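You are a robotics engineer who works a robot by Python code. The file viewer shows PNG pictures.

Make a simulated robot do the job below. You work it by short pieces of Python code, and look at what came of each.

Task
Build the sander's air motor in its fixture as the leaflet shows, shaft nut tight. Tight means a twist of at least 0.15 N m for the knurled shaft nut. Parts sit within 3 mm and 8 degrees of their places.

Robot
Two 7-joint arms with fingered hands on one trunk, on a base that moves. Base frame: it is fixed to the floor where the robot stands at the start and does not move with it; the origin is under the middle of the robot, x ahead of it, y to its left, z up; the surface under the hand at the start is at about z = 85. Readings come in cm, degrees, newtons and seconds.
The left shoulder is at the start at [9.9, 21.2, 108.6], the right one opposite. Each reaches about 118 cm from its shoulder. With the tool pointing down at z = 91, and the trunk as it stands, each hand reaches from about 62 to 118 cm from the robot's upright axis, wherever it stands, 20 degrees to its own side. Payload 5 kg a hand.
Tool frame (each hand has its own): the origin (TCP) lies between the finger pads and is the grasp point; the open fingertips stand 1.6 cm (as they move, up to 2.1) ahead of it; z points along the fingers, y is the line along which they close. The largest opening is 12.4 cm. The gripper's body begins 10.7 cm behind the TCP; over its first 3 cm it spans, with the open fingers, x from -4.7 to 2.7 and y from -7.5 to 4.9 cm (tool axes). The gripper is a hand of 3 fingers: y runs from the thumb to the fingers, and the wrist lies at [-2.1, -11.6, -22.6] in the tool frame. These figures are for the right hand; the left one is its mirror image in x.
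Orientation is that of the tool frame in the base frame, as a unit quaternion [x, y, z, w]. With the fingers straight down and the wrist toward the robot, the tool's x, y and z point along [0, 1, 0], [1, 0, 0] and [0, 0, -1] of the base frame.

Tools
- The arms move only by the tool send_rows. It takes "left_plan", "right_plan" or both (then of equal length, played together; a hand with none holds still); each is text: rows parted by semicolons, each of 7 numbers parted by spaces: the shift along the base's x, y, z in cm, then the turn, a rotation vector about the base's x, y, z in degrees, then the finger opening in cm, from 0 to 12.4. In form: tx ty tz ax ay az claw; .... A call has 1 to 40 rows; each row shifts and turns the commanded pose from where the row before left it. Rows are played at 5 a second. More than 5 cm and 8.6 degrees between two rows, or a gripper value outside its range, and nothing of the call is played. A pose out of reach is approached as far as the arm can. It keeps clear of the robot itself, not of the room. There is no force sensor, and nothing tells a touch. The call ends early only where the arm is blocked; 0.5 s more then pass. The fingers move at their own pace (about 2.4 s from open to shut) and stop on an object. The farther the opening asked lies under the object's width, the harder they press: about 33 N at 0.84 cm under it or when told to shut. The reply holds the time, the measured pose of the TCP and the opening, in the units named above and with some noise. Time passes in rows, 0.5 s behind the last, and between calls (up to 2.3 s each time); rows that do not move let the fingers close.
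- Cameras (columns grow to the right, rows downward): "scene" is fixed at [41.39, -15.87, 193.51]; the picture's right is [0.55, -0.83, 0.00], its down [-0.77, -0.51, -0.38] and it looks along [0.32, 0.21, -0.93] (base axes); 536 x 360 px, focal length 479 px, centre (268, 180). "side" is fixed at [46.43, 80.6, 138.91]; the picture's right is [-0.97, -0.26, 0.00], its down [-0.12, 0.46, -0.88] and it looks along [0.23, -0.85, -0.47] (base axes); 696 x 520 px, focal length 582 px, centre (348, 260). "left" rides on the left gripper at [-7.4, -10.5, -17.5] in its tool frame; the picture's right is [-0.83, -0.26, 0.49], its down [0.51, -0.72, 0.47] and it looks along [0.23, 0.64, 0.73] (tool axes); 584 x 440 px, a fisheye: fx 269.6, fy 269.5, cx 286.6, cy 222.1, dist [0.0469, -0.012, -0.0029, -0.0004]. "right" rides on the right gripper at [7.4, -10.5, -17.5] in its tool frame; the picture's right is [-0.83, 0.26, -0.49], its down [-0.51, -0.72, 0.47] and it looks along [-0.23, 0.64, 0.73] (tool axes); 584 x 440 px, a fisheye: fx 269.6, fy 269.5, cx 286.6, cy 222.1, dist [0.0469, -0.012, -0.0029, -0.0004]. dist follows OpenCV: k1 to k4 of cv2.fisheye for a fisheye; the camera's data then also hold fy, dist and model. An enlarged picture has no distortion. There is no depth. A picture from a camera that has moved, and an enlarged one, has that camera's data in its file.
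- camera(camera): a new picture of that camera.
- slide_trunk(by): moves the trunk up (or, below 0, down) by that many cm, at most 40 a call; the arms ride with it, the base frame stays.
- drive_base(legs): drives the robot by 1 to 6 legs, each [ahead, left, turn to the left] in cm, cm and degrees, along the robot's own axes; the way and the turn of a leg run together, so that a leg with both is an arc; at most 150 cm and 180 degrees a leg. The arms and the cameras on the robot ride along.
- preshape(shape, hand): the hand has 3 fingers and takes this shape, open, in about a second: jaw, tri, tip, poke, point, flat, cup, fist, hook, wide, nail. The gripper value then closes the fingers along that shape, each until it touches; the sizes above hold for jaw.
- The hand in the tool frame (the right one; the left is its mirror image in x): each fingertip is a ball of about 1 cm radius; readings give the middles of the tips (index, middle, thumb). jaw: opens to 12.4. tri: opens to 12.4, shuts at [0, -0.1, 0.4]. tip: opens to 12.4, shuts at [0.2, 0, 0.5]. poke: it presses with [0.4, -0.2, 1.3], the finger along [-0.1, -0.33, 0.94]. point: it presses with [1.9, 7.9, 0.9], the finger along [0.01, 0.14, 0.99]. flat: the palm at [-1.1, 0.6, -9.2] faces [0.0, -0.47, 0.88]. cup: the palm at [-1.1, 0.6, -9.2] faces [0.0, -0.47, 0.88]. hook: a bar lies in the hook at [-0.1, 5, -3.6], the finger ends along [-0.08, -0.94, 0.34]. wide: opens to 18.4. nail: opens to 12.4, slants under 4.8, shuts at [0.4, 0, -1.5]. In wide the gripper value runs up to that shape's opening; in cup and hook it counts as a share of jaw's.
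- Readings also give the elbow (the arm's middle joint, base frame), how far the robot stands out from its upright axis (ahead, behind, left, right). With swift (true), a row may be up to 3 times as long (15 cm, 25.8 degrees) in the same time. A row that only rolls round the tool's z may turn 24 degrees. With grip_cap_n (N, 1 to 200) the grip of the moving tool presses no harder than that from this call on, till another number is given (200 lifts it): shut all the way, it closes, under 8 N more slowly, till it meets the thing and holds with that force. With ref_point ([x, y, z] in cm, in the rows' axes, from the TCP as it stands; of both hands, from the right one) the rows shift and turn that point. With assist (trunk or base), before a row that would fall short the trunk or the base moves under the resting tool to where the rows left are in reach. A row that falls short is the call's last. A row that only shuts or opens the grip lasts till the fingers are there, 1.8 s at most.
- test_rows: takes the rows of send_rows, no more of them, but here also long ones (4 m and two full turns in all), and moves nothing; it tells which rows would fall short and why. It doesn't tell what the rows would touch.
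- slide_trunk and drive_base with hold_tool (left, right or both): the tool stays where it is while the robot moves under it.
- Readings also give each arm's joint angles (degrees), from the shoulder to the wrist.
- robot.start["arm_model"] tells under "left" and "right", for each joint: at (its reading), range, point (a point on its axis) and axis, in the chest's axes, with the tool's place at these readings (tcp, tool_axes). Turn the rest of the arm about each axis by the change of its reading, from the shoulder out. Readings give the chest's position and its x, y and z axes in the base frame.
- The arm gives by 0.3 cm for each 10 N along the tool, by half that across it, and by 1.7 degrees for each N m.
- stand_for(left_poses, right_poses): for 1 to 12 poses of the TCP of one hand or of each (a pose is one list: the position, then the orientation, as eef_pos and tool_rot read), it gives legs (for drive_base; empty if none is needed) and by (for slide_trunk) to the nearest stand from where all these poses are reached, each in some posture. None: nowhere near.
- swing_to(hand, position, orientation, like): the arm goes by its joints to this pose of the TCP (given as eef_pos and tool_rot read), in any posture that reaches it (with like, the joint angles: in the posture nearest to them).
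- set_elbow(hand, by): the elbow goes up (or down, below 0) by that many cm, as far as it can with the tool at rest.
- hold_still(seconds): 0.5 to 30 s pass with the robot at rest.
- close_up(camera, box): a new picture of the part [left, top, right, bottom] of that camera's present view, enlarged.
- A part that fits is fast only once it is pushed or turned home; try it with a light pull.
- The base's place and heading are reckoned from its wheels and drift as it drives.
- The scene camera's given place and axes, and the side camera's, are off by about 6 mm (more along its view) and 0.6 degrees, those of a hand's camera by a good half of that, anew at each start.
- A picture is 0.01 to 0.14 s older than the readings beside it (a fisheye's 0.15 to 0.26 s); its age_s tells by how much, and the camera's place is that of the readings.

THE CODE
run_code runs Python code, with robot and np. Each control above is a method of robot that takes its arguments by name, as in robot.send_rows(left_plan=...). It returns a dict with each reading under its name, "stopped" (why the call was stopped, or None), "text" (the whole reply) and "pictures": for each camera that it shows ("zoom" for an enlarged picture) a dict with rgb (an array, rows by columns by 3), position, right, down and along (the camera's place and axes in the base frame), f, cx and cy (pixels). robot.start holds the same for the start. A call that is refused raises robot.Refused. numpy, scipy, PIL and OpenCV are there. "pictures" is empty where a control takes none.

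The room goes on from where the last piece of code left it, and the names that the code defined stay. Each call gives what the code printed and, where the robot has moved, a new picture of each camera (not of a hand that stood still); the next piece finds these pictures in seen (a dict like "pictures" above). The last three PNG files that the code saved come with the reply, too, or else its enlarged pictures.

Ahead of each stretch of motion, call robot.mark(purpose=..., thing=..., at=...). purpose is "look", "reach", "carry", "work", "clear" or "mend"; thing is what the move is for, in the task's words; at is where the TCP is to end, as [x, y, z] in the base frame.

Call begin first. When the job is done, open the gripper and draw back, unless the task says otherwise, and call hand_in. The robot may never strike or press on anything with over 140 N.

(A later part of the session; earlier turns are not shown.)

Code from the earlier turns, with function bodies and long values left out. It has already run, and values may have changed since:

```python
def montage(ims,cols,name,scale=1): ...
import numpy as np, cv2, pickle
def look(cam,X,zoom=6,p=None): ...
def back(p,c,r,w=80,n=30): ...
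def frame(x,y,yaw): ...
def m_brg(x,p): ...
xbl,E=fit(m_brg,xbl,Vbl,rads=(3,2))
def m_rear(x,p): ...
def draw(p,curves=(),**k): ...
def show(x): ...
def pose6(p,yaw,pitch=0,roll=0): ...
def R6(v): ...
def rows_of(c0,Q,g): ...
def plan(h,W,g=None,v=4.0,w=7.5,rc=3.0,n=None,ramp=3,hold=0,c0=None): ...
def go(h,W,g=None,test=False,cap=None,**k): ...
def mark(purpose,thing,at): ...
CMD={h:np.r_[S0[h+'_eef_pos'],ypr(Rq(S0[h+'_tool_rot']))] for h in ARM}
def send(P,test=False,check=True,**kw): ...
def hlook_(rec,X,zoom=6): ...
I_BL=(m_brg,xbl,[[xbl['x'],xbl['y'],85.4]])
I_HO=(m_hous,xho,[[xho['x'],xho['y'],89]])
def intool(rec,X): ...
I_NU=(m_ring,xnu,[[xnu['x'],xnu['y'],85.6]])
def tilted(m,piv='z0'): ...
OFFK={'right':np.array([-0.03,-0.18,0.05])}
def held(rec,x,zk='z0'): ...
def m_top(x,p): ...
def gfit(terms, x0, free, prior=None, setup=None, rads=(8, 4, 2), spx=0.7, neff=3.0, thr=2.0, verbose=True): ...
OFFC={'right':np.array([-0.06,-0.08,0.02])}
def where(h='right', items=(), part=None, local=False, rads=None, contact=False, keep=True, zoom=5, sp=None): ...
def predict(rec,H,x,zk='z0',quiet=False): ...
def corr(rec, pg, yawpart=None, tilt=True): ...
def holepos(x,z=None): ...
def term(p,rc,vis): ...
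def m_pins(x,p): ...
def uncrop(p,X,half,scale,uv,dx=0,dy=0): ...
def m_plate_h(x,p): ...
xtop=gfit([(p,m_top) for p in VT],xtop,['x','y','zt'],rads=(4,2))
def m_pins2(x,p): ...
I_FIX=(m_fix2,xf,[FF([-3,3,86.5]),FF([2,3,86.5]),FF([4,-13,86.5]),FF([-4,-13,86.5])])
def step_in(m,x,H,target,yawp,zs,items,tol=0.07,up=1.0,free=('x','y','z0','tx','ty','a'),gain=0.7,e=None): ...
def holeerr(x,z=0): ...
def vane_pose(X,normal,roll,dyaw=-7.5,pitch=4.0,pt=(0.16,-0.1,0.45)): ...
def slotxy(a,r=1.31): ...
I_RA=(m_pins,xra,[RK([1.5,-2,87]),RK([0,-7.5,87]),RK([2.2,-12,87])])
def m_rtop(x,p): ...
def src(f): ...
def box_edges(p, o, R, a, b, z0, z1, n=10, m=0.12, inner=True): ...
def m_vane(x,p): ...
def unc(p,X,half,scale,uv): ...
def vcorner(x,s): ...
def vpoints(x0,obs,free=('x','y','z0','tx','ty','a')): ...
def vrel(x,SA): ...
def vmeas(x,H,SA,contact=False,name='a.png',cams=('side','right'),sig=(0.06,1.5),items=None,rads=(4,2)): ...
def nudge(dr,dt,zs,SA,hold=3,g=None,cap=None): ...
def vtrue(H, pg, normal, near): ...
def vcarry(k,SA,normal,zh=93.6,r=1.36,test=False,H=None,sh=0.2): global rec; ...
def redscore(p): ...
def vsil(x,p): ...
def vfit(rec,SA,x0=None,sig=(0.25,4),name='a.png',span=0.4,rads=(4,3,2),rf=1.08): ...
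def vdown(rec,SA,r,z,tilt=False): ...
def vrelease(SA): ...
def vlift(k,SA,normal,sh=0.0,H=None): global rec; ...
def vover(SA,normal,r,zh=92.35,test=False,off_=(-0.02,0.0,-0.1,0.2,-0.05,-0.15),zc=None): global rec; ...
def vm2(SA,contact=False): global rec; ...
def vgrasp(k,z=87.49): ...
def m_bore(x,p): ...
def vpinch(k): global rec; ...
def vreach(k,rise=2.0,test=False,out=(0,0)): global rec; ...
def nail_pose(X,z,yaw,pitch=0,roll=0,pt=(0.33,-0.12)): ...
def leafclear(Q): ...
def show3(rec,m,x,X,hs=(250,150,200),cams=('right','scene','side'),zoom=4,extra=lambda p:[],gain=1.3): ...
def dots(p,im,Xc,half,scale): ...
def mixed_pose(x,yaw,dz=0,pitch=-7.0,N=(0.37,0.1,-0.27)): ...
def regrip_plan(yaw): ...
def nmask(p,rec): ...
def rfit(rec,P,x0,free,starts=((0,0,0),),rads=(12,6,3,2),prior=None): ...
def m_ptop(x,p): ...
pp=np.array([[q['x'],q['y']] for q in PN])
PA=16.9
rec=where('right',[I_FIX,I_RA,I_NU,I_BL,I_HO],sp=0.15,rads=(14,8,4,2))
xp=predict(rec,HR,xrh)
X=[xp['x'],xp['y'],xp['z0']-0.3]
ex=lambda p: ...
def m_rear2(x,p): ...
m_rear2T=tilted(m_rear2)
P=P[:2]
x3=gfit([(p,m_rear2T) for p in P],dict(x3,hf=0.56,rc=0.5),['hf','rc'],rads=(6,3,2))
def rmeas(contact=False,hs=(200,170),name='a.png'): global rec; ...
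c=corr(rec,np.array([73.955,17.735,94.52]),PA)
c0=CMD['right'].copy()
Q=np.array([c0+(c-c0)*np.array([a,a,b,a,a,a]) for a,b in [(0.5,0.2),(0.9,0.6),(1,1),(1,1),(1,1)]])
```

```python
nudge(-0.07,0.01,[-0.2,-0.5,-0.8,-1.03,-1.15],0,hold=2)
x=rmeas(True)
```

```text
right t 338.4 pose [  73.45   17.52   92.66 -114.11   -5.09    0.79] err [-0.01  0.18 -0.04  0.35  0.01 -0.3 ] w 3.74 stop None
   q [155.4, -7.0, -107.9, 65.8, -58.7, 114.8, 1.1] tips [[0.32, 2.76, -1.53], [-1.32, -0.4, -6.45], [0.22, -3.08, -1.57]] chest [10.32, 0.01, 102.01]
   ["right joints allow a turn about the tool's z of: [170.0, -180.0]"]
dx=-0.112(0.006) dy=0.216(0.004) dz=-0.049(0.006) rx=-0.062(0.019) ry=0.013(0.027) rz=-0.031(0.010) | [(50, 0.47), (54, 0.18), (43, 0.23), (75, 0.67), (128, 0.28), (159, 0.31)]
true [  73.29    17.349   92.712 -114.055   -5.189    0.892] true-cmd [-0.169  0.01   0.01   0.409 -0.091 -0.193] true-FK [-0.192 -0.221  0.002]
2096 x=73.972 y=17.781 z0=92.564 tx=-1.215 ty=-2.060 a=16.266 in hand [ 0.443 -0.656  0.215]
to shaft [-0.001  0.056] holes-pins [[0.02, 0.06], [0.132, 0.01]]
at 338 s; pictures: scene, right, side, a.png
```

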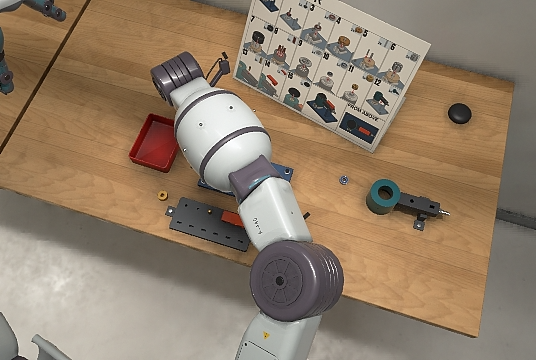

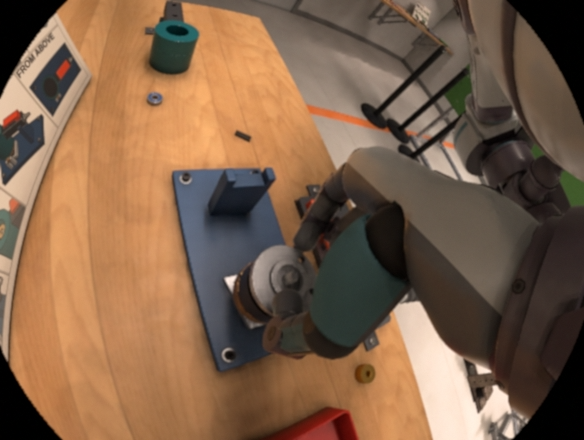

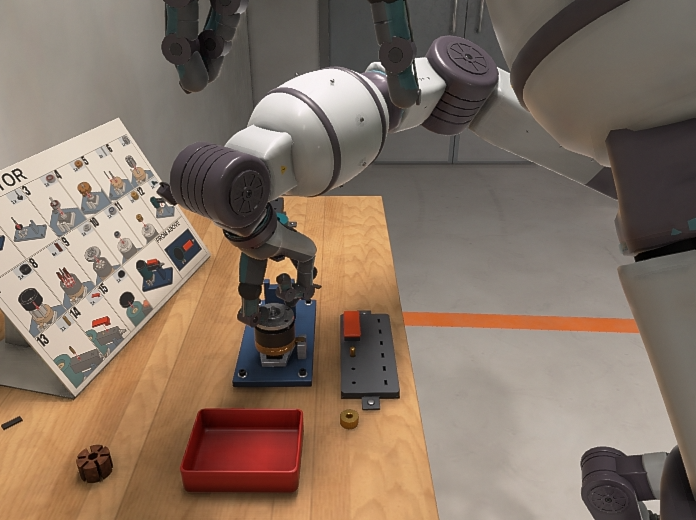

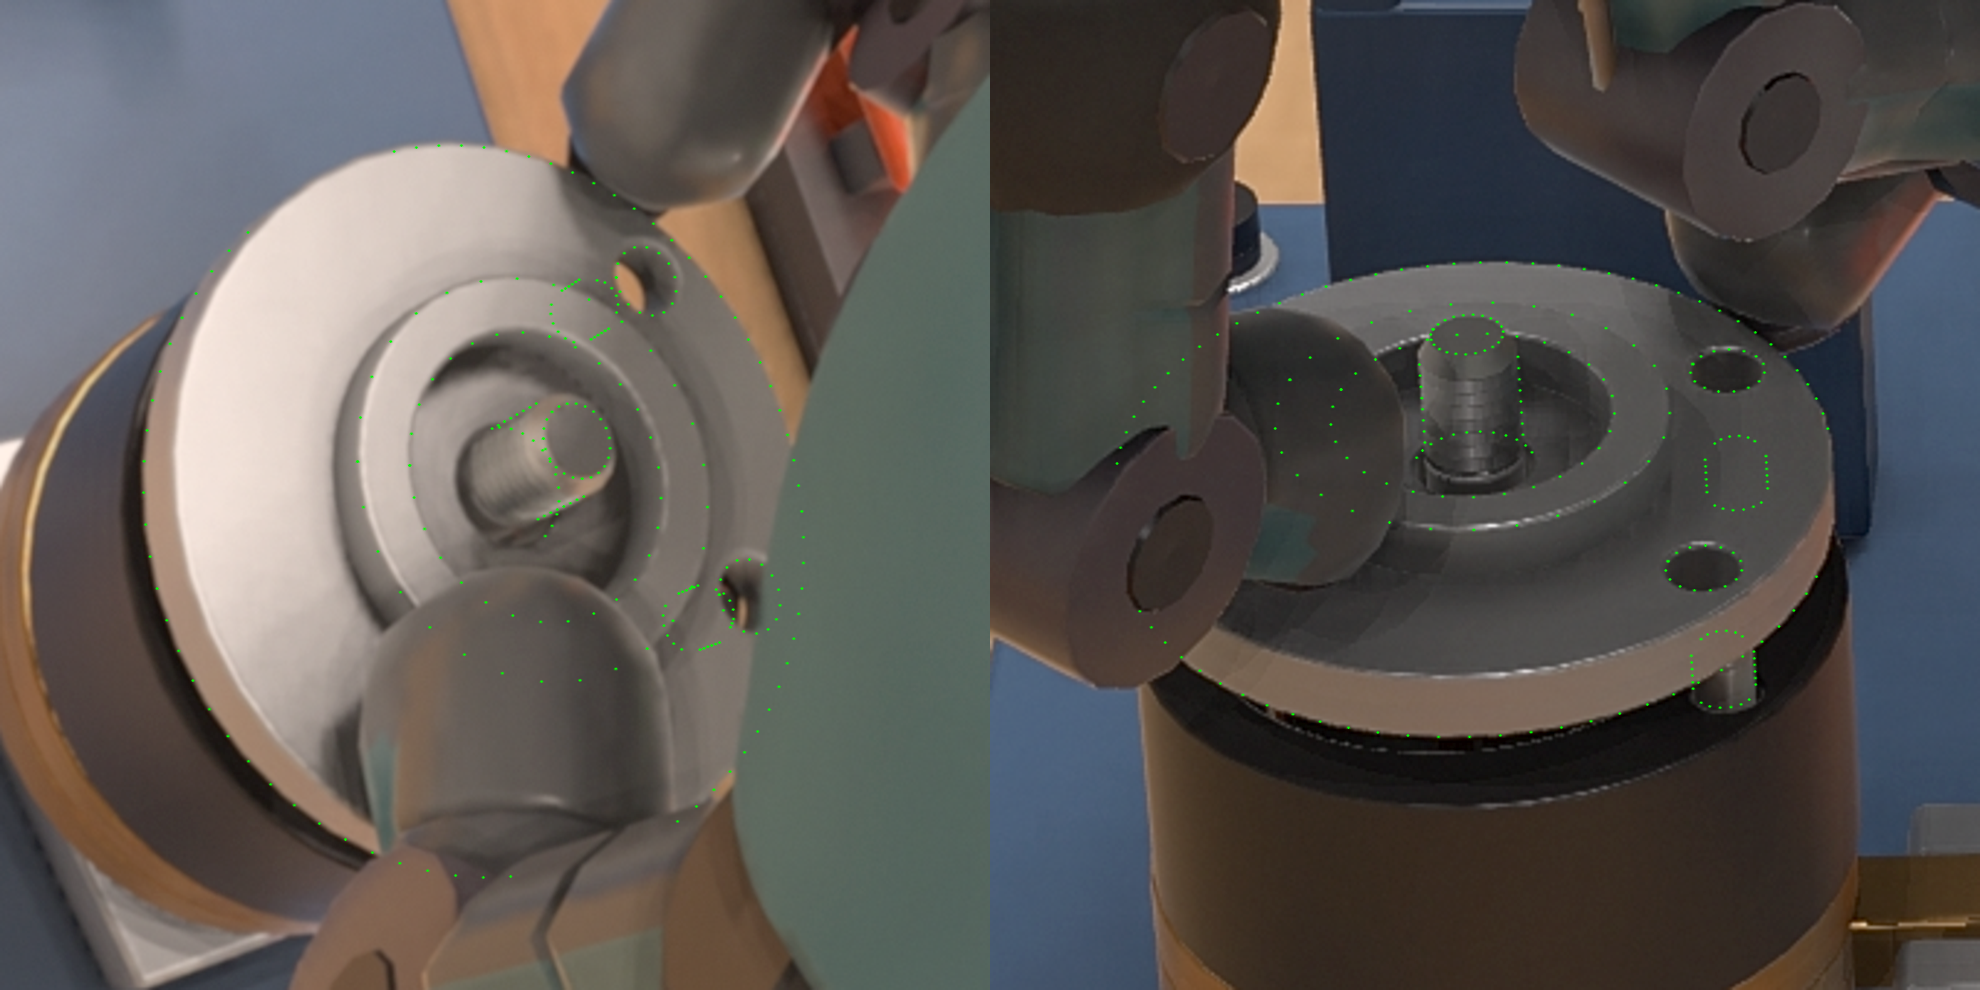

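```python
c=corr(rec,np.array([x['x']-0.035,x['y']-0.015,x['z0']]),17.2); c0=CMD['right'].copy(); print(c-c0)
Q=np.array([c0+(c-c0)*a+[0,0,z,0,0,0] for a,z in [(0.5,0),(1,-0.03),(1,-0.12),(1,-0.25),(1,-0.38),(1,-0.38),(1,-0.38)]])
send({'right':(Q,np.zeros(len(Q)))})
x=rmeas(True)
```

```text
[-0.022 -0.029  0.015  0.712 -0.266 -2.388]
right t 339.9 pose [  73.34   17.59   92.36 -113.77   -5.56   -1.41] err [-0.1   0.28  0.02 -0.02 -0.2  -0.1 ] w 3.71 stop None
   q [154.6, -6.4, -107.3, 65.5, -58.2, 114.7, -0.2] tips [[0.32, 2.76, -1.53], [-1.3, -0.37, -6.41], [0.22, -3.08, -1.57]] chest [10.31, 0.01, 102.01]
   ["right joints allow a turn about the tool's z of: [170.0, -180.0]"]
dx=0.002(0.006) dy=-0.005(0.004) dz=-0.074(0.006) rx=0.029(0.020) ry=0.055(0.027) rz=0.051(0.010) | [(50, 0.37), (53, 0.23), (48, 0.35), (76, 0.69), (124, 0.24), (141, 0.37)]
true [  73.279   17.319   92.281 -113.754   -5.748   -1.38 ] true-cmd [-0.159  0.01  -0.057 -0.003 -0.384 -0.077] true-FK [-0.19  -0.225 -0.072]
2137 x=73.932 y=17.775 z0=92.146 tx=0.355 ty=-0.064 a=17.190 in hand [ 0.419 -0.663  0.193]
to shaft [-0.041  0.051] holes-pins [[0.01, 0.031], [0.078, -0.031]]
at 340 s; pictures: scene, right, side, a.png
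```

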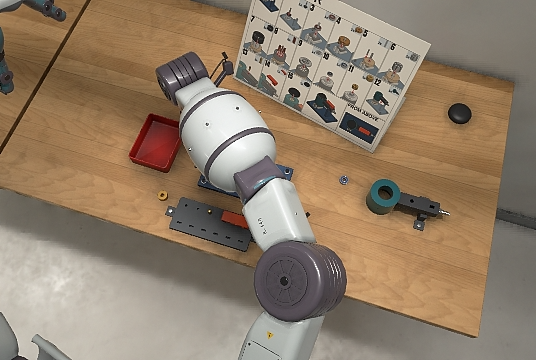

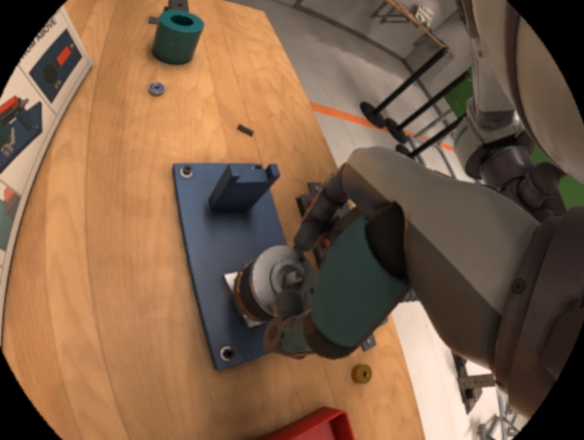

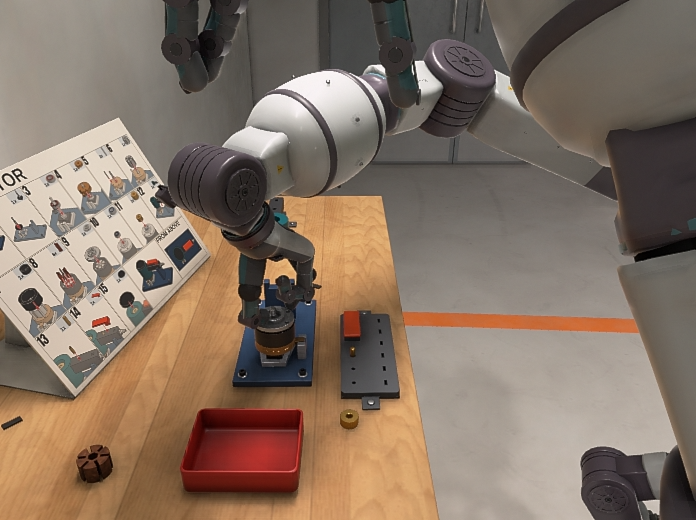

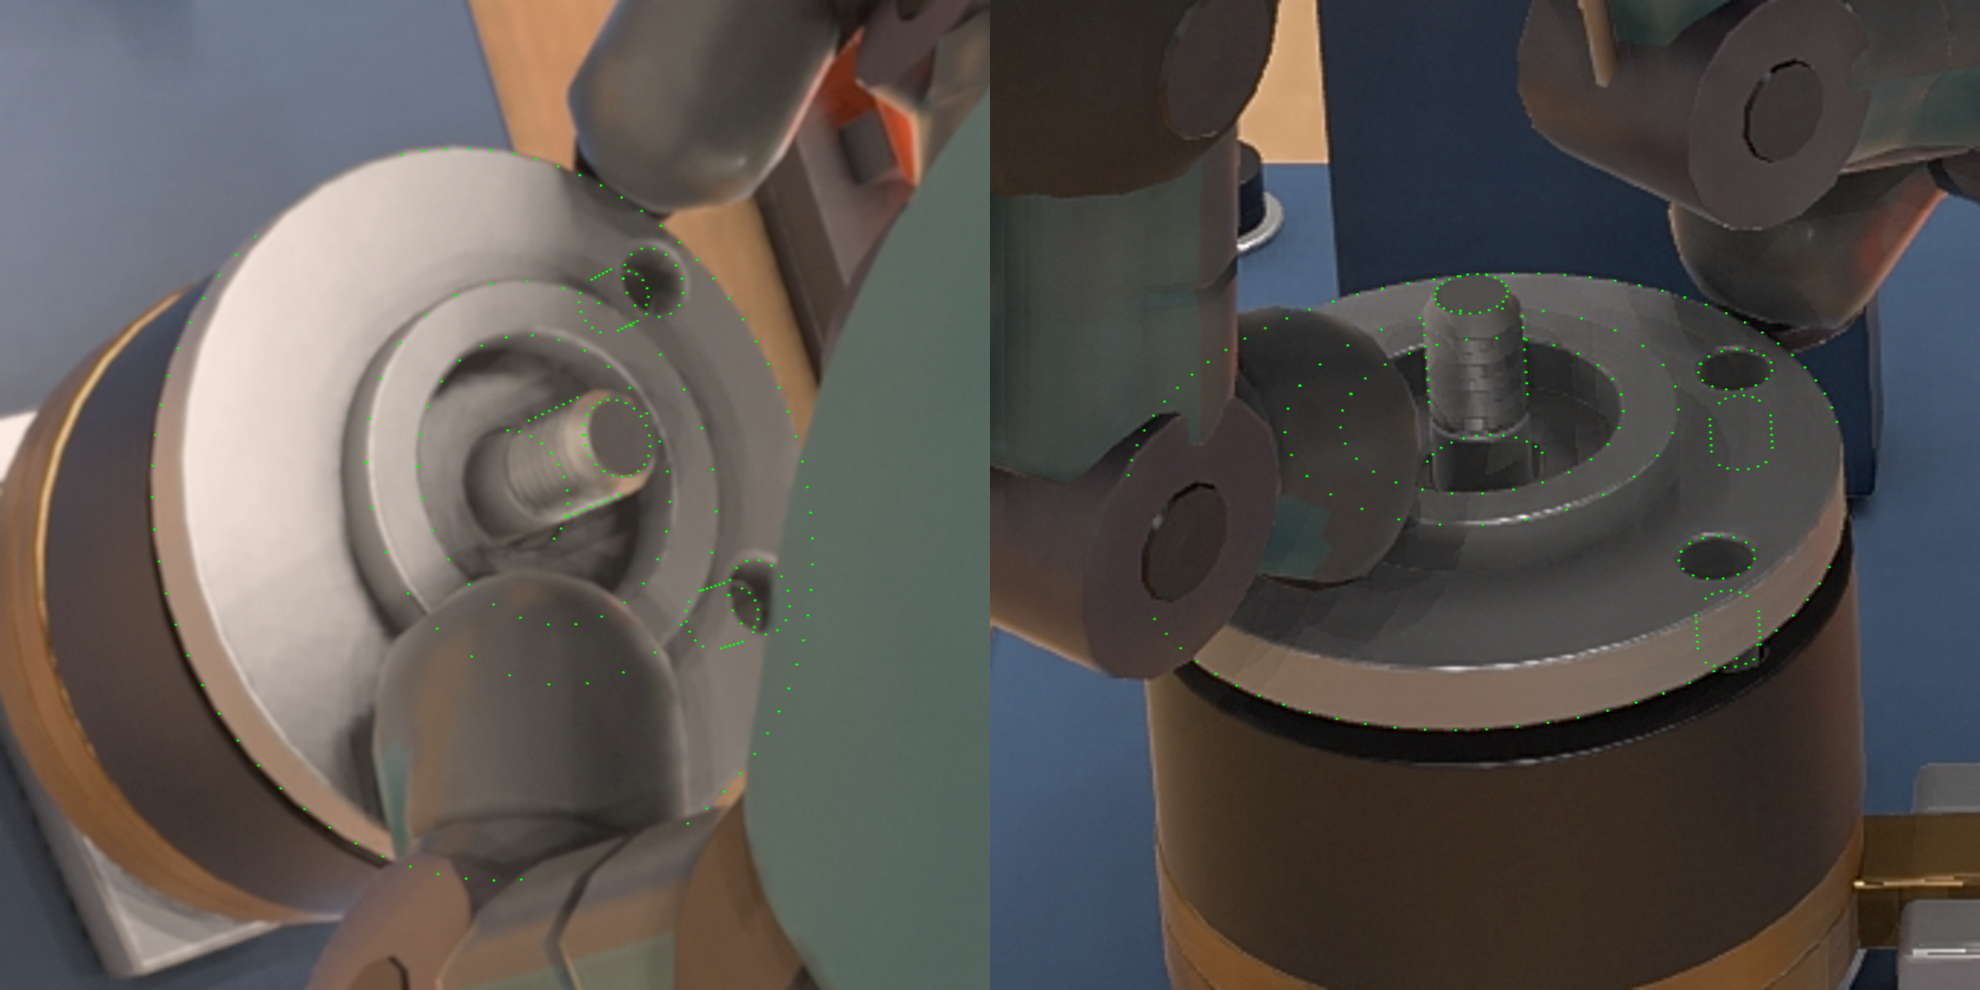

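```python
nudge(0.015,-0.025,[-0.12,-0.26,-0.36],0,hold=2)
x=rmeas(True)
```

```text
right t 341.0 pose [  73.36   17.58   91.93 -113.77   -5.56   -1.41] err [-0.09  0.3  -0.05 -0.02 -0.2  -0.1 ] w 3.74 stop None
   q [154.3, -6.3, -106.5, 65.7, -58.8, 115.1, 0.3] tips [[0.32, 2.76, -1.53], [-1.3, -0.37, -6.41], [0.16, -2.99, -1.58]] chest [10.34, 0.05, 101.66]
   ["right joints allow a turn about the tool's z of: [170.0, -180.0]"]
dx=0.123(0.006) dy=-0.123(0.004) dz=0.107(0.006) rx=0.002(0.019) ry=0.045(0.027) rz=0.007(0.010) | [(48, 0.38), (52, 0.22), (43, 0.37), (74, 0.69), (123, 0.25), (139, 0.4)]
true [  73.274   17.334   92.001 -113.755   -5.742   -1.402] true-cmd [-0.179  0.05   0.023 -0.004 -0.378 -0.099] true-FK [-0.067 -0.348  0.036]
2031 x=73.933 y=17.758 z0=91.881 tx=0.206 ty=-0.109 a=16.952 in hand [ 0.437 -0.639  0.174]
to shaft [-0.039  0.034] holes-pins [[0.004, 0.021], [0.082, -0.038]]
at 341 s; pictures: scene, right, side, a.png
```

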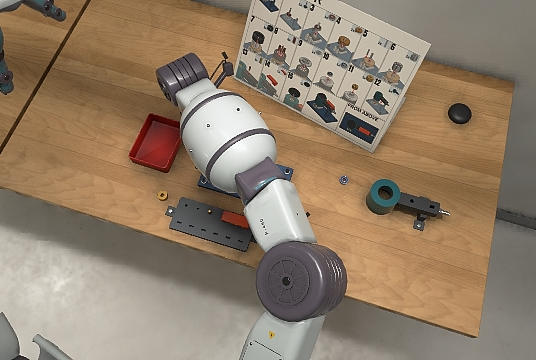

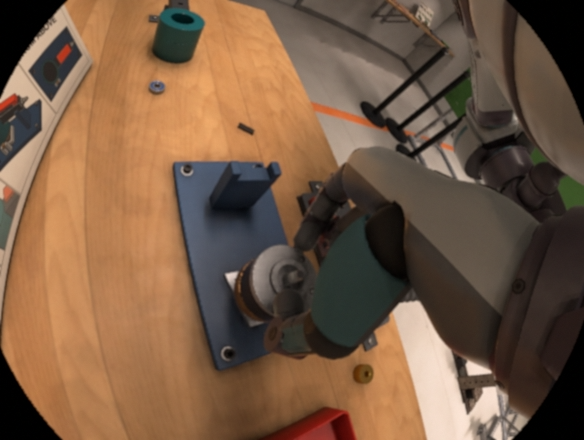

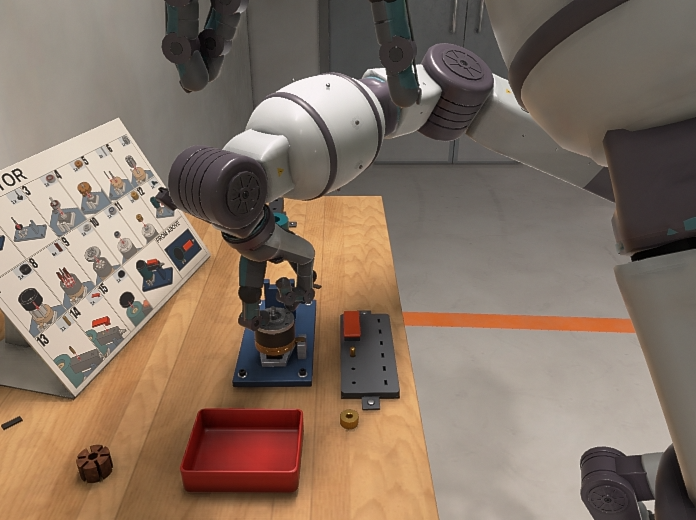

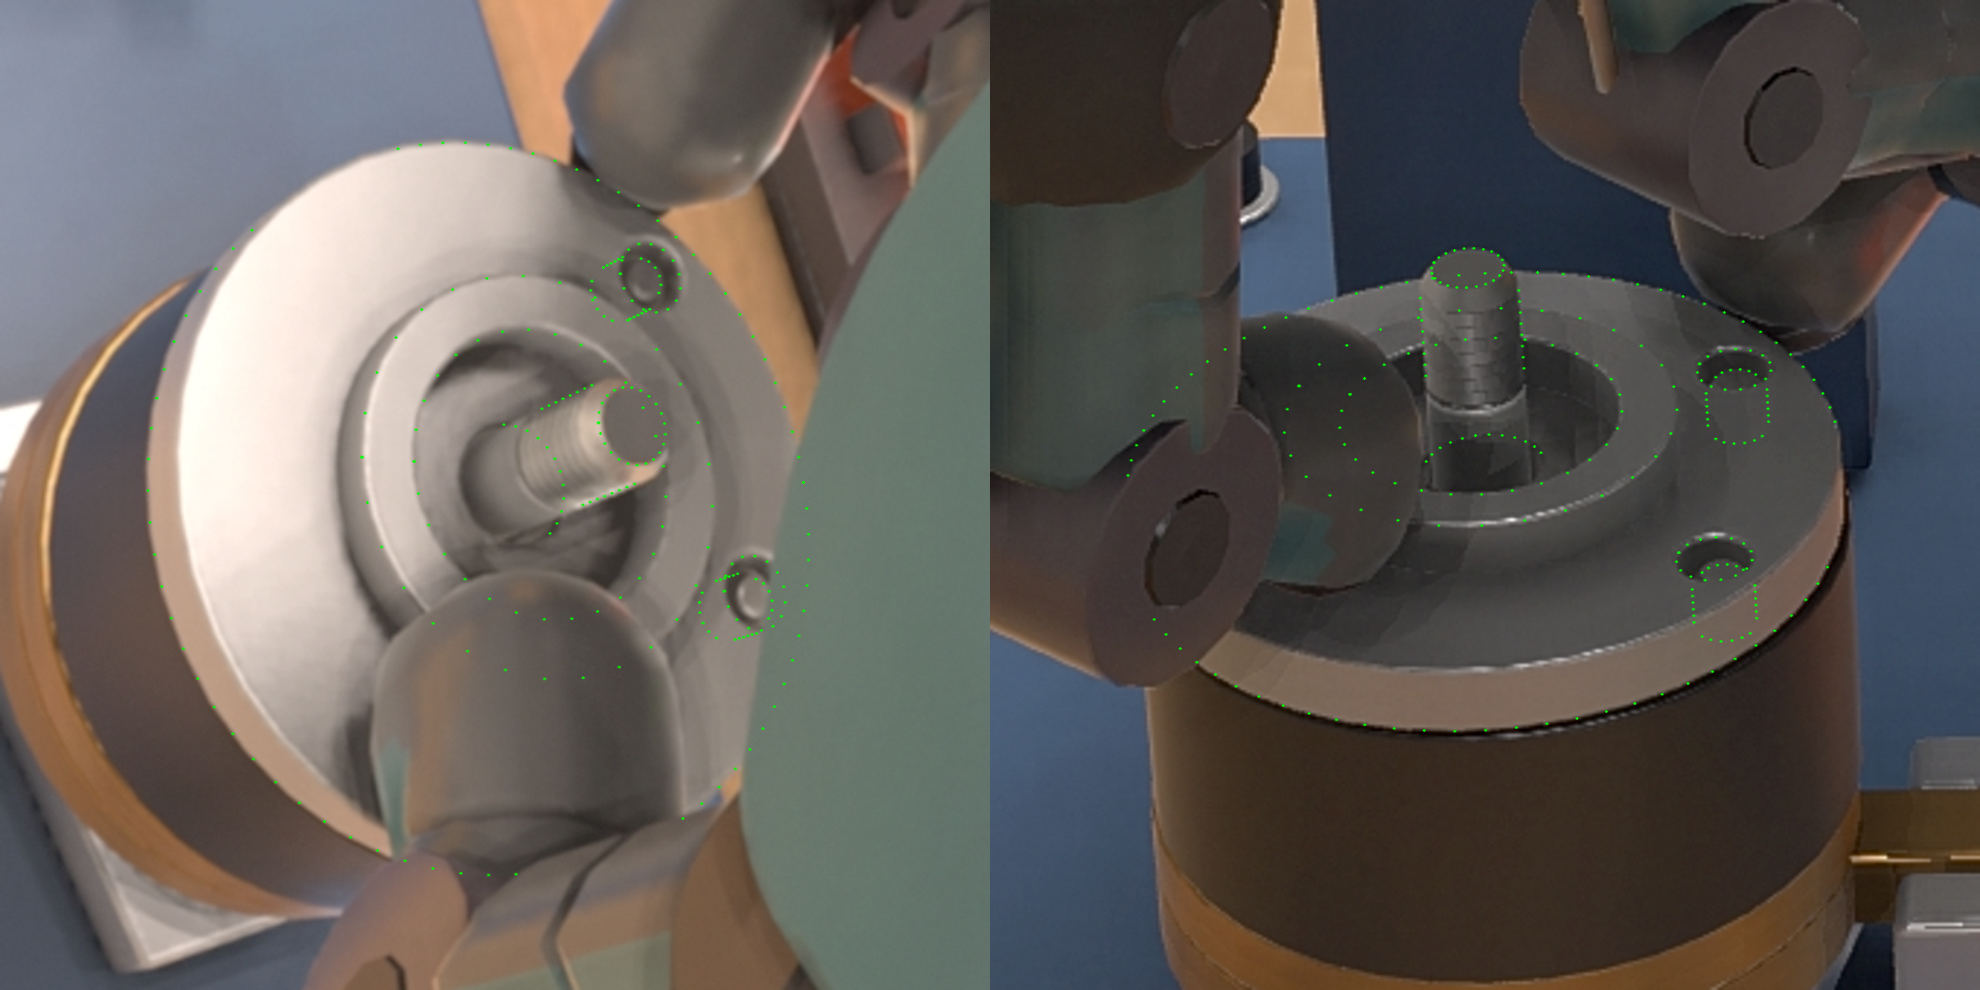

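```python
xrS=dict(x); 
Xb=[xbl['x'],xbl['y'],85.4]; pa=look('side',Xb,6); pb=look('scene',Xb,6); print(show(xbl))
xb2=gfit([(pa,m_brg),(pb,m_brg)],xbl,['x','y'],rads=(6,3,2))
YB=-30; vt=nail_pose([xb2['x'],xb2['y']],86.2,YB,-0.5,pt=(0.38,-0.15)); c=vt-np.array([-0.03,-0.05,-0.08,0.25,0,0]); c0=CMD['right'].copy()
W=[c0+[0,0,4.5,0,0,0],pose6([80,5,98],-75,-2,0),c+[-1,1.5,7,-4,0,0],c]
Q,g=plan('right',W,g=3.0,v=3,rc=[2.5,6,4]); print(leafclear(Q)); go('right',W,g=3.0,v=3,rc=[2.5,6,4],test=True)
for yaw in (-30,0,15):
    Q=np.r_[Q[:len(g)][::2],[c,pose6([80,8,99],yaw,-6),pose6([74,17.5,92.6],yaw,-6)]]
    r=robot.test_rows(right_plan=';'.join(rows_of(CMD['right'],Q,np.zeros(len(Q))))); print(yaw,r['text'].split('\n')[0]); Q,g=plan('right',W,g=3.0,v=3,rc=[2.5,6,4])
montage([draw(p,m_brg(xb2,p),X=Xb,half=70,scale=6) for p in (pa,pb)],2,'a.png')
```

```text
x=87.955 y=-6.793 z0=84.983 h=0.669 r=1.089 ri=0.416 s1=0.886 s2=0.606
x=87.948(0.008) y=-6.804(0.008) | [(2, 0.43), (132, 0.27)]
[19.2 19.8 20.7 20.8 20.7 20.6 19.3 17.6 15.8 13.8 11.8  9.9  8.1  6.2  4.3  2.9  2.2  2.1]
18 rows: ok
-30 every row is in reach
0 every row is in reach
15 every row is in reach
at 341 s; pictures: scene, side, a.png
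```

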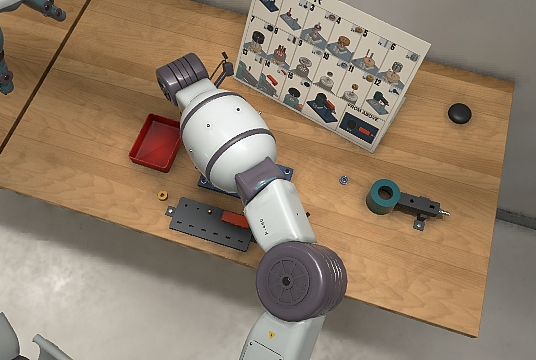

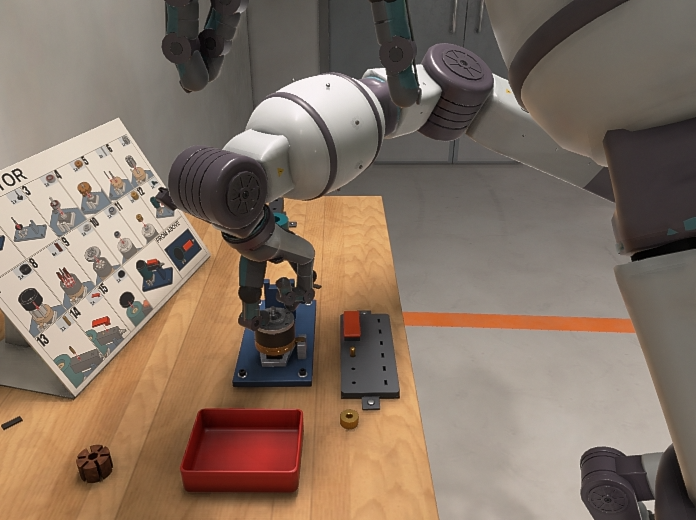

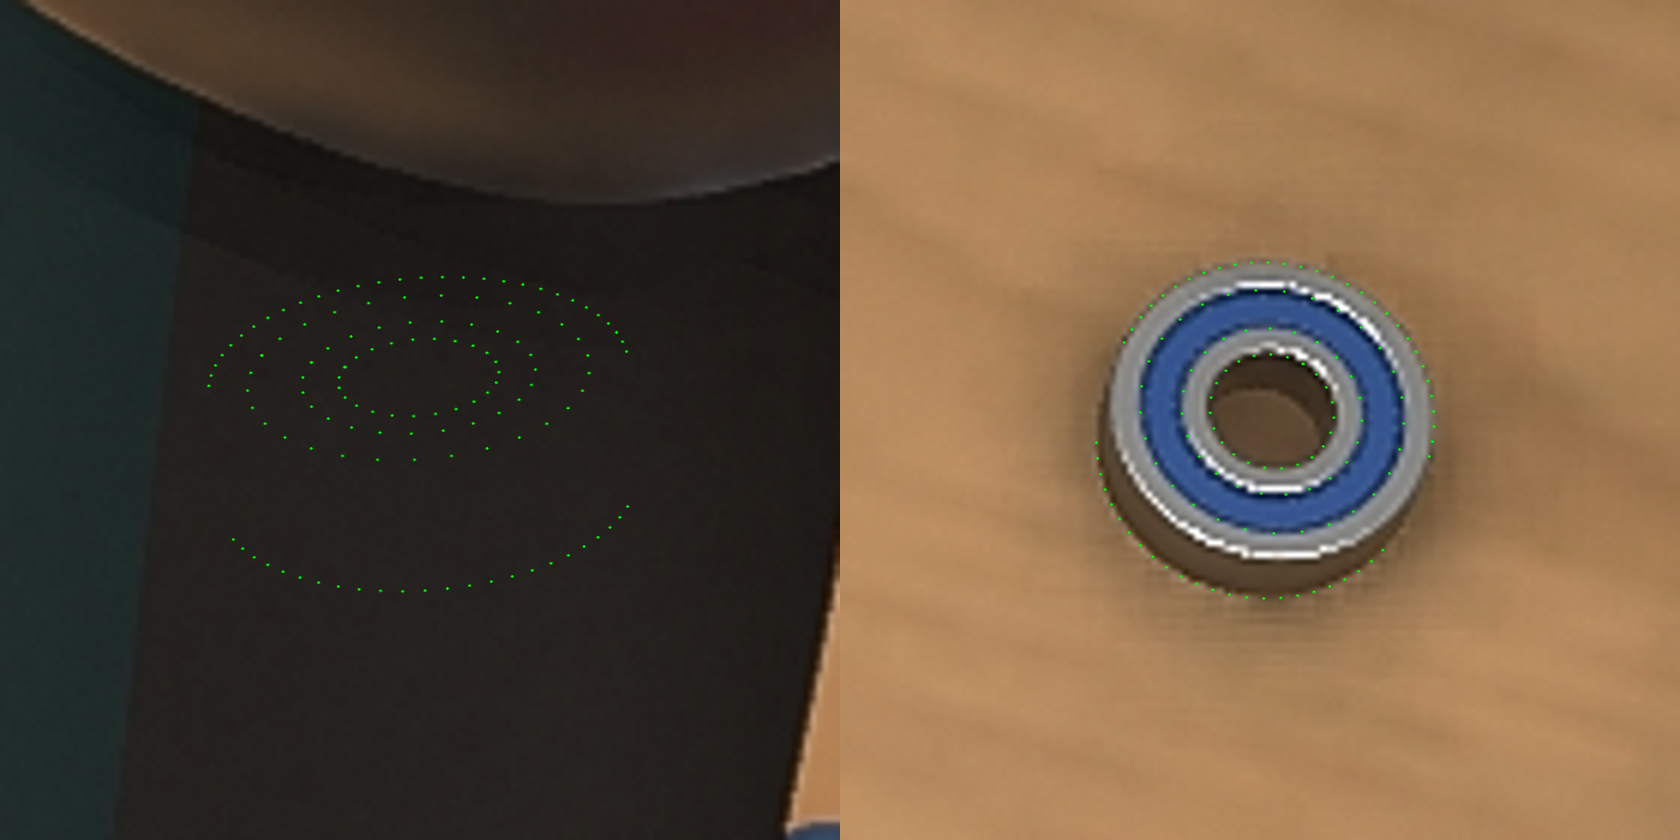

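```python
mark('clear','rear plate',c0[:3]+[0,0,4.5])
send({'right':(np.array([c0,c0,c0+[0,0,0.1,0,0,0]]),np.full(3,4.5))},grip_cap_n=5)
mark('reach','blue bearing',vt-[0,0,1.6,0,0,0])
Q,g=plan('right',W,g=3.0,v=3,rc=[2.5,6,4],hold=5); g[:5]=4.5
send({'right':(Q,g)})
OFFC['right']=np.array([-0.03,-0.05,-0.08]); OFFK['right']=np.array([-0.08,-0.28,0.08])
xbl.update(xb2)
rec=where('right',[I_BL,I_HO,I_FIX],sp=0.15,rads=(14,8,4,2))
P=show3(rec,m_brg,xbl,Xb,hs=(200,170),cams=('right','side'),zoom=5); print(intool(rec,Xb))
pa=look('side',[74,17.7,92.5],6); pb=look('scene',[74,17.7,92.5],6)
xrS=gfit([(pa,m_rear2T),(pb,m_rear2T)],xrS,['x','y','z0','a','tx','ty'],rads=(4,2)); xt3=gfit([(pa,m_top),(pb,m_top)],xtop,['x','y','zt'],rads=(4,2))
montage([draw(pa,m_rear2T(xrS,pa),X=[74,17.7,92.2],half=165,scale=3,gain=1.3),draw(pb,m_rear2T(xrS,pb),X=[74,17.7,92.2],half=90,scale=5.5,gain=1.3)],2,'b.png')
```

```text
right t 342.7 pose [  73.55   17.5    92.09 -113.77   -5.68   -1.43] err [ 0.1   0.22  0.01 -0.02 -0.31 -0.13] w 4.54 stop None
   q [154.3, -6.2, -106.5, 65.7, -58.8, 115.2, 0.2] tips [[0.41, 3.2, -1.51], [-1.29, -0.42, -5.65], [0.25, -3.39, -1.64]] chest [10.37, 0.04, 101.66]
   ["right joints allow a turn about the tool's z of: [170.0, -180.0]"]
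right t 347.2 pose [ 87.75  -6.86  86.14 -29.84  -0.43  -0.28] err [-0.17  0.3  -0.14  0.41  0.07 -0.28] w 3.01 stop None
   q [150.9, 27.3, -108.5, 93.9, -108.8, 83.9, -82.9] tips [[0.42, 2.5, -1.42], [-1.29, -0.42, -5.65], [0.3, -2.69, -1.56]] chest [10.39, -0.12, 101.79]
   ["right joints allow a turn about the tool's z of: [270.0, -70.0]"]
dx=-0.032(0.005) dy=-0.009(0.004) dz=-0.227(0.013) rx=-0.012(0.099) ry=0.001(0.100) rz=0.071(0.022) | [(35, 0.46), (23, 0.7)]
true [ 87.826  -7.28   85.991 -29.735  -0.767  -0.207] true-cmd [-0.092 -0.121 -0.289  0.515 -0.267 -0.207] true-FK [-0.068 -0.194 -0.173]
[ 0.489 -0.121  0.59 ]
x=73.950(0.006) y=17.767(0.007) z0=91.879(0.006) a=16.776(0.289) tx=-0.136(0.166) ty=-0.069(0.190) | [(164, 0.23), (172, 0.37)]
x=73.973(0.006) y=17.736(0.009) zt=94.339(0.012) | [(40, 0.23), (40, 0.07)]
at 347 s; pictures: scene, right, side, a.png, b.png
```

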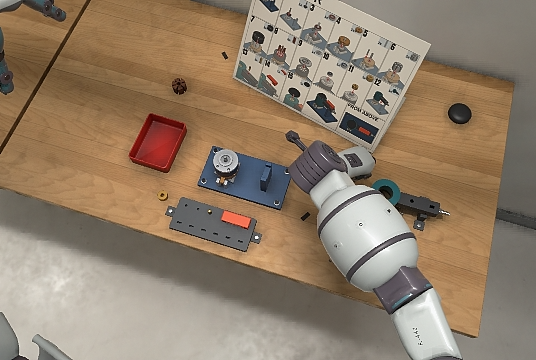

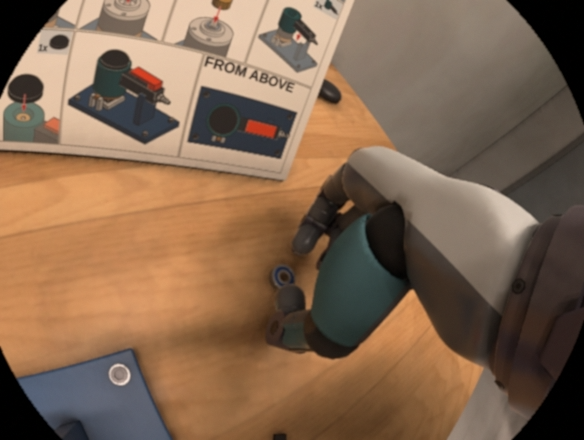

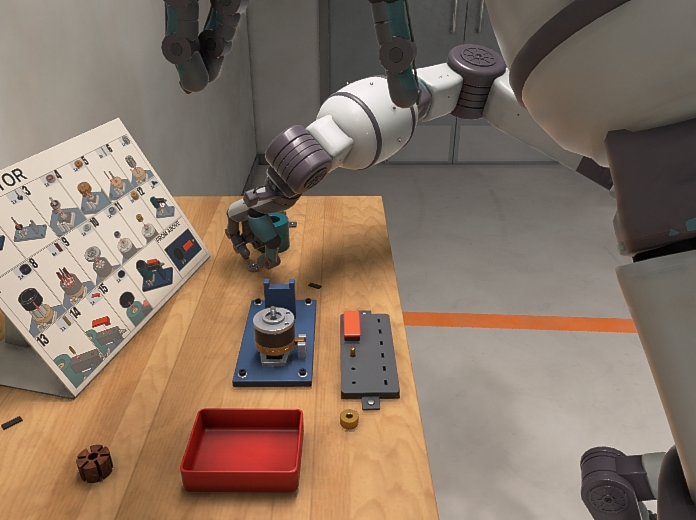

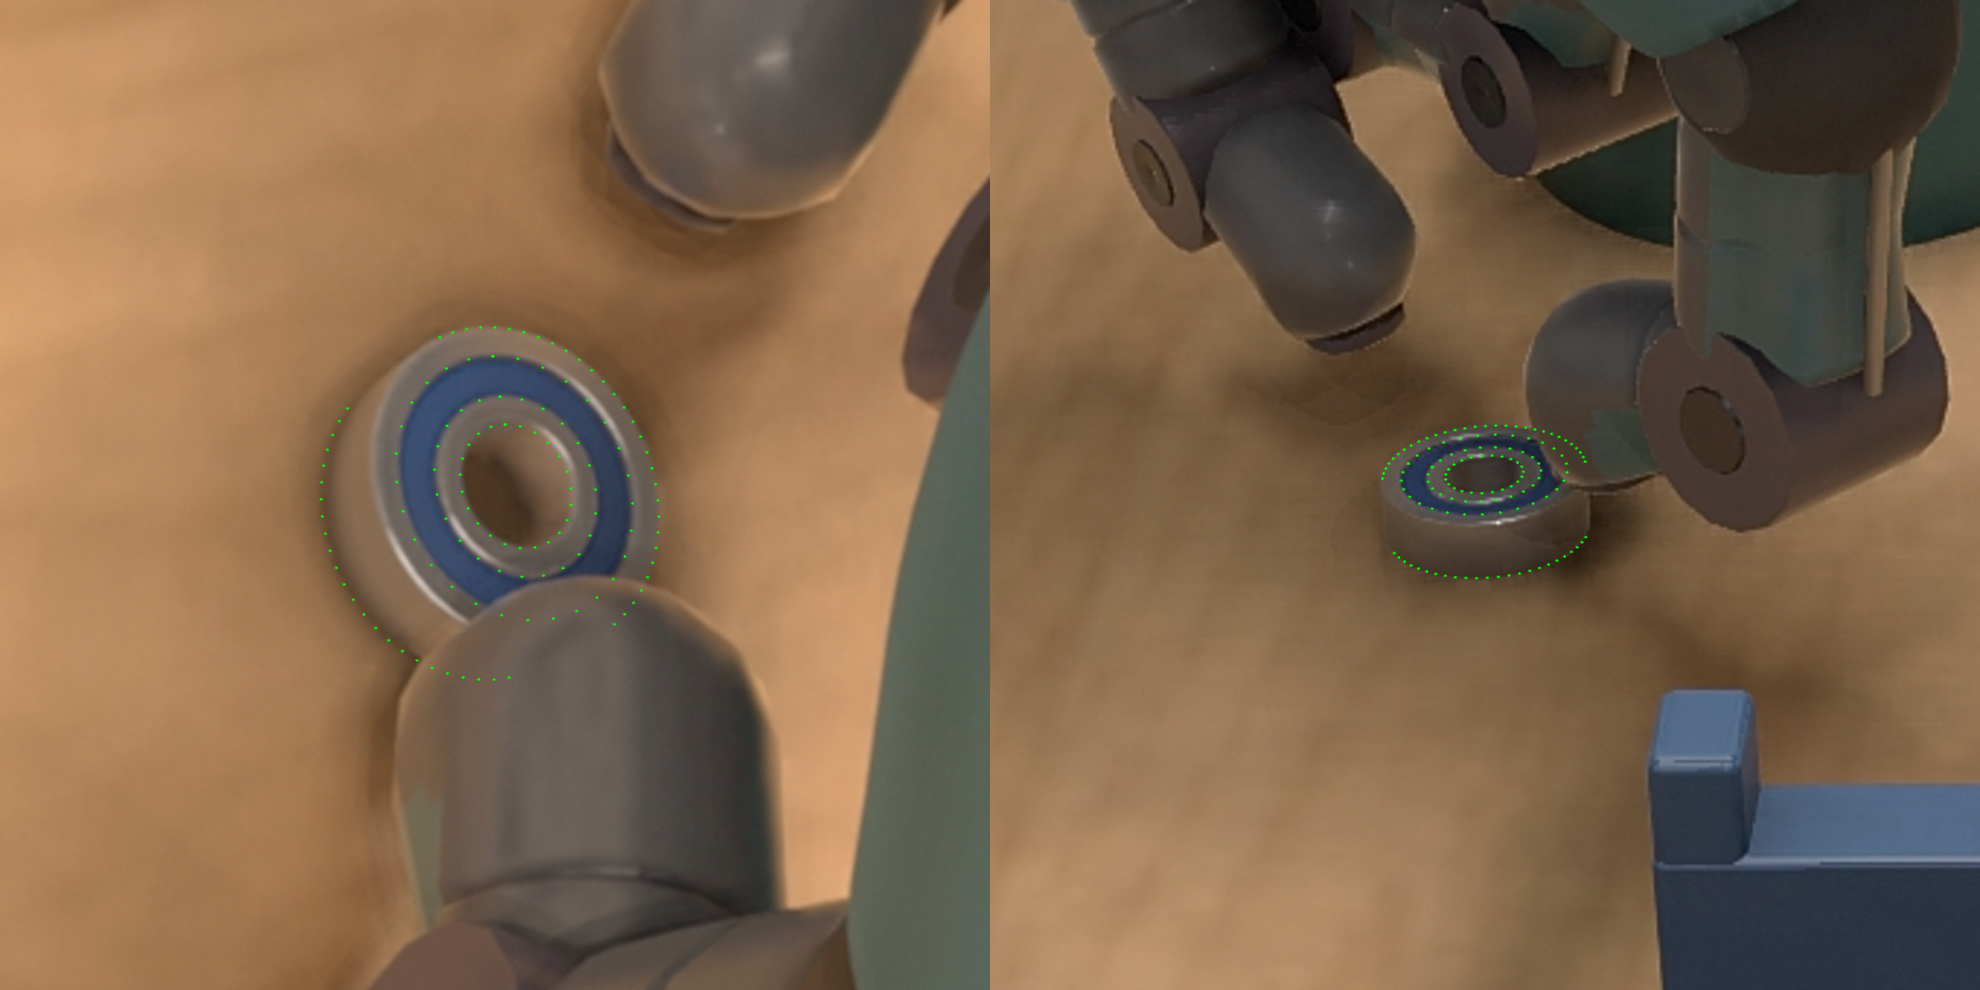

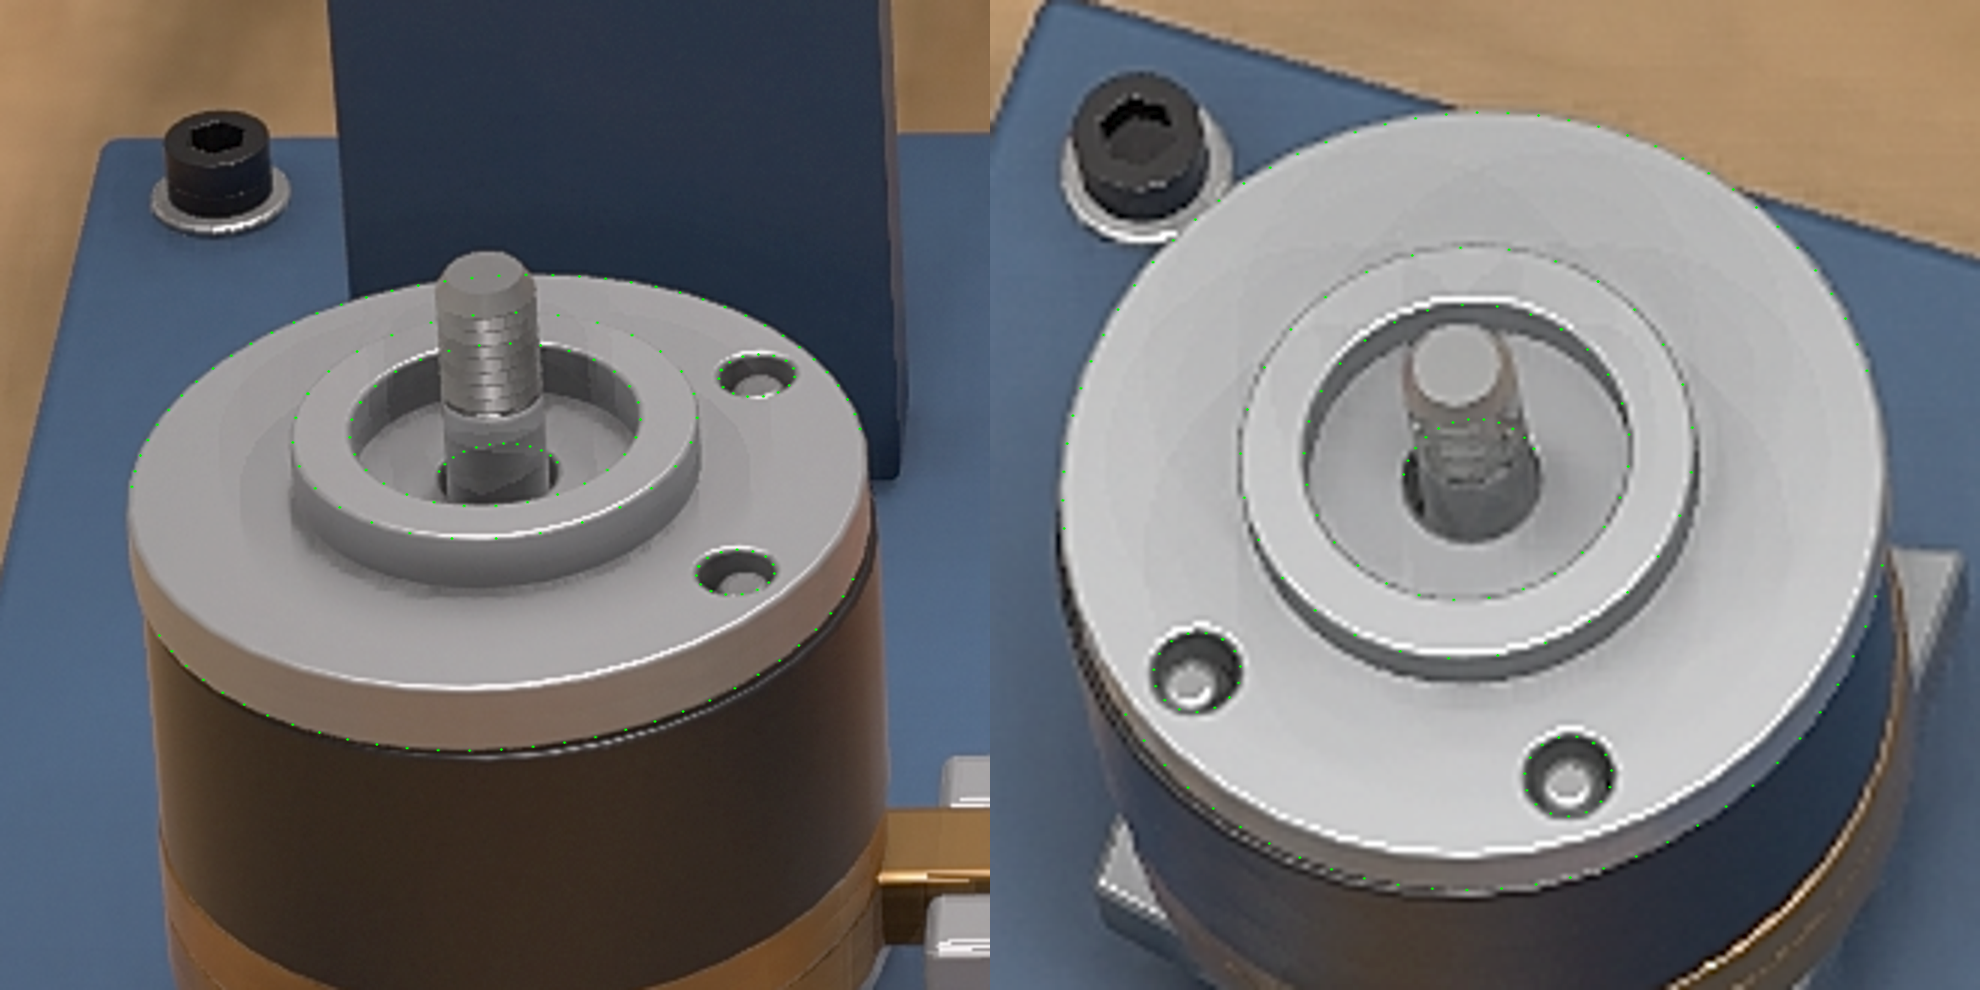

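```python
c0=CMD['right'].copy(); d=R6(c0)@np.array([0.05,0.05,0]); c=c0+np.r_[d[:2],84.76-c0[2],0,0,0]
go('right',[c],g=3.0,v=0.5,hold=3,ramp=2)
rec=where('right',[I_BL,I_FIX],local=True,sp=0.12,rads=(10,5,2),contact=True)
P=show3(rec,m_brg,xbl,Xb,hs=(200,170),cams=('right','side'),zoom=5); print(intool(rec,Xb))
```

```text
right t 349.1 pose [ 87.94  -6.94  84.74 -29.84  -0.43  -0.28] err [-0.05  0.2  -0.02  0.41  0.07 -0.28] w 3.01 stop None
   q [149.9, 27.2, -108.9, 94.0, -109.7, 83.3, -82.2] tips [[0.42, 2.5, -1.42], [-1.29, -0.42, -5.65], [0.3, -2.69, -1.56]] chest [10.4, -0.12, 101.79]
   ["right joints allow a turn about the tool's z of: [270.0, -70.0]"]
dx=0.011(0.009) dy=0.025(0.009) dz=0.024(0.026) rx=-0.001(0.040) ry=-0.000(0.040) rz=0.004(0.036) | [(8, 0.2), (10, 0.36)]
true [ 87.931  -7.195  84.519 -29.803  -0.753  -0.286] true-cmd [-0.055 -0.055 -0.241  0.447 -0.253 -0.286] true-FK [-0.056 -0.169 -0.149]
[ 0.357 -0.19  -0.881]
at 349 s; pictures: scene, right, side, a.png
```

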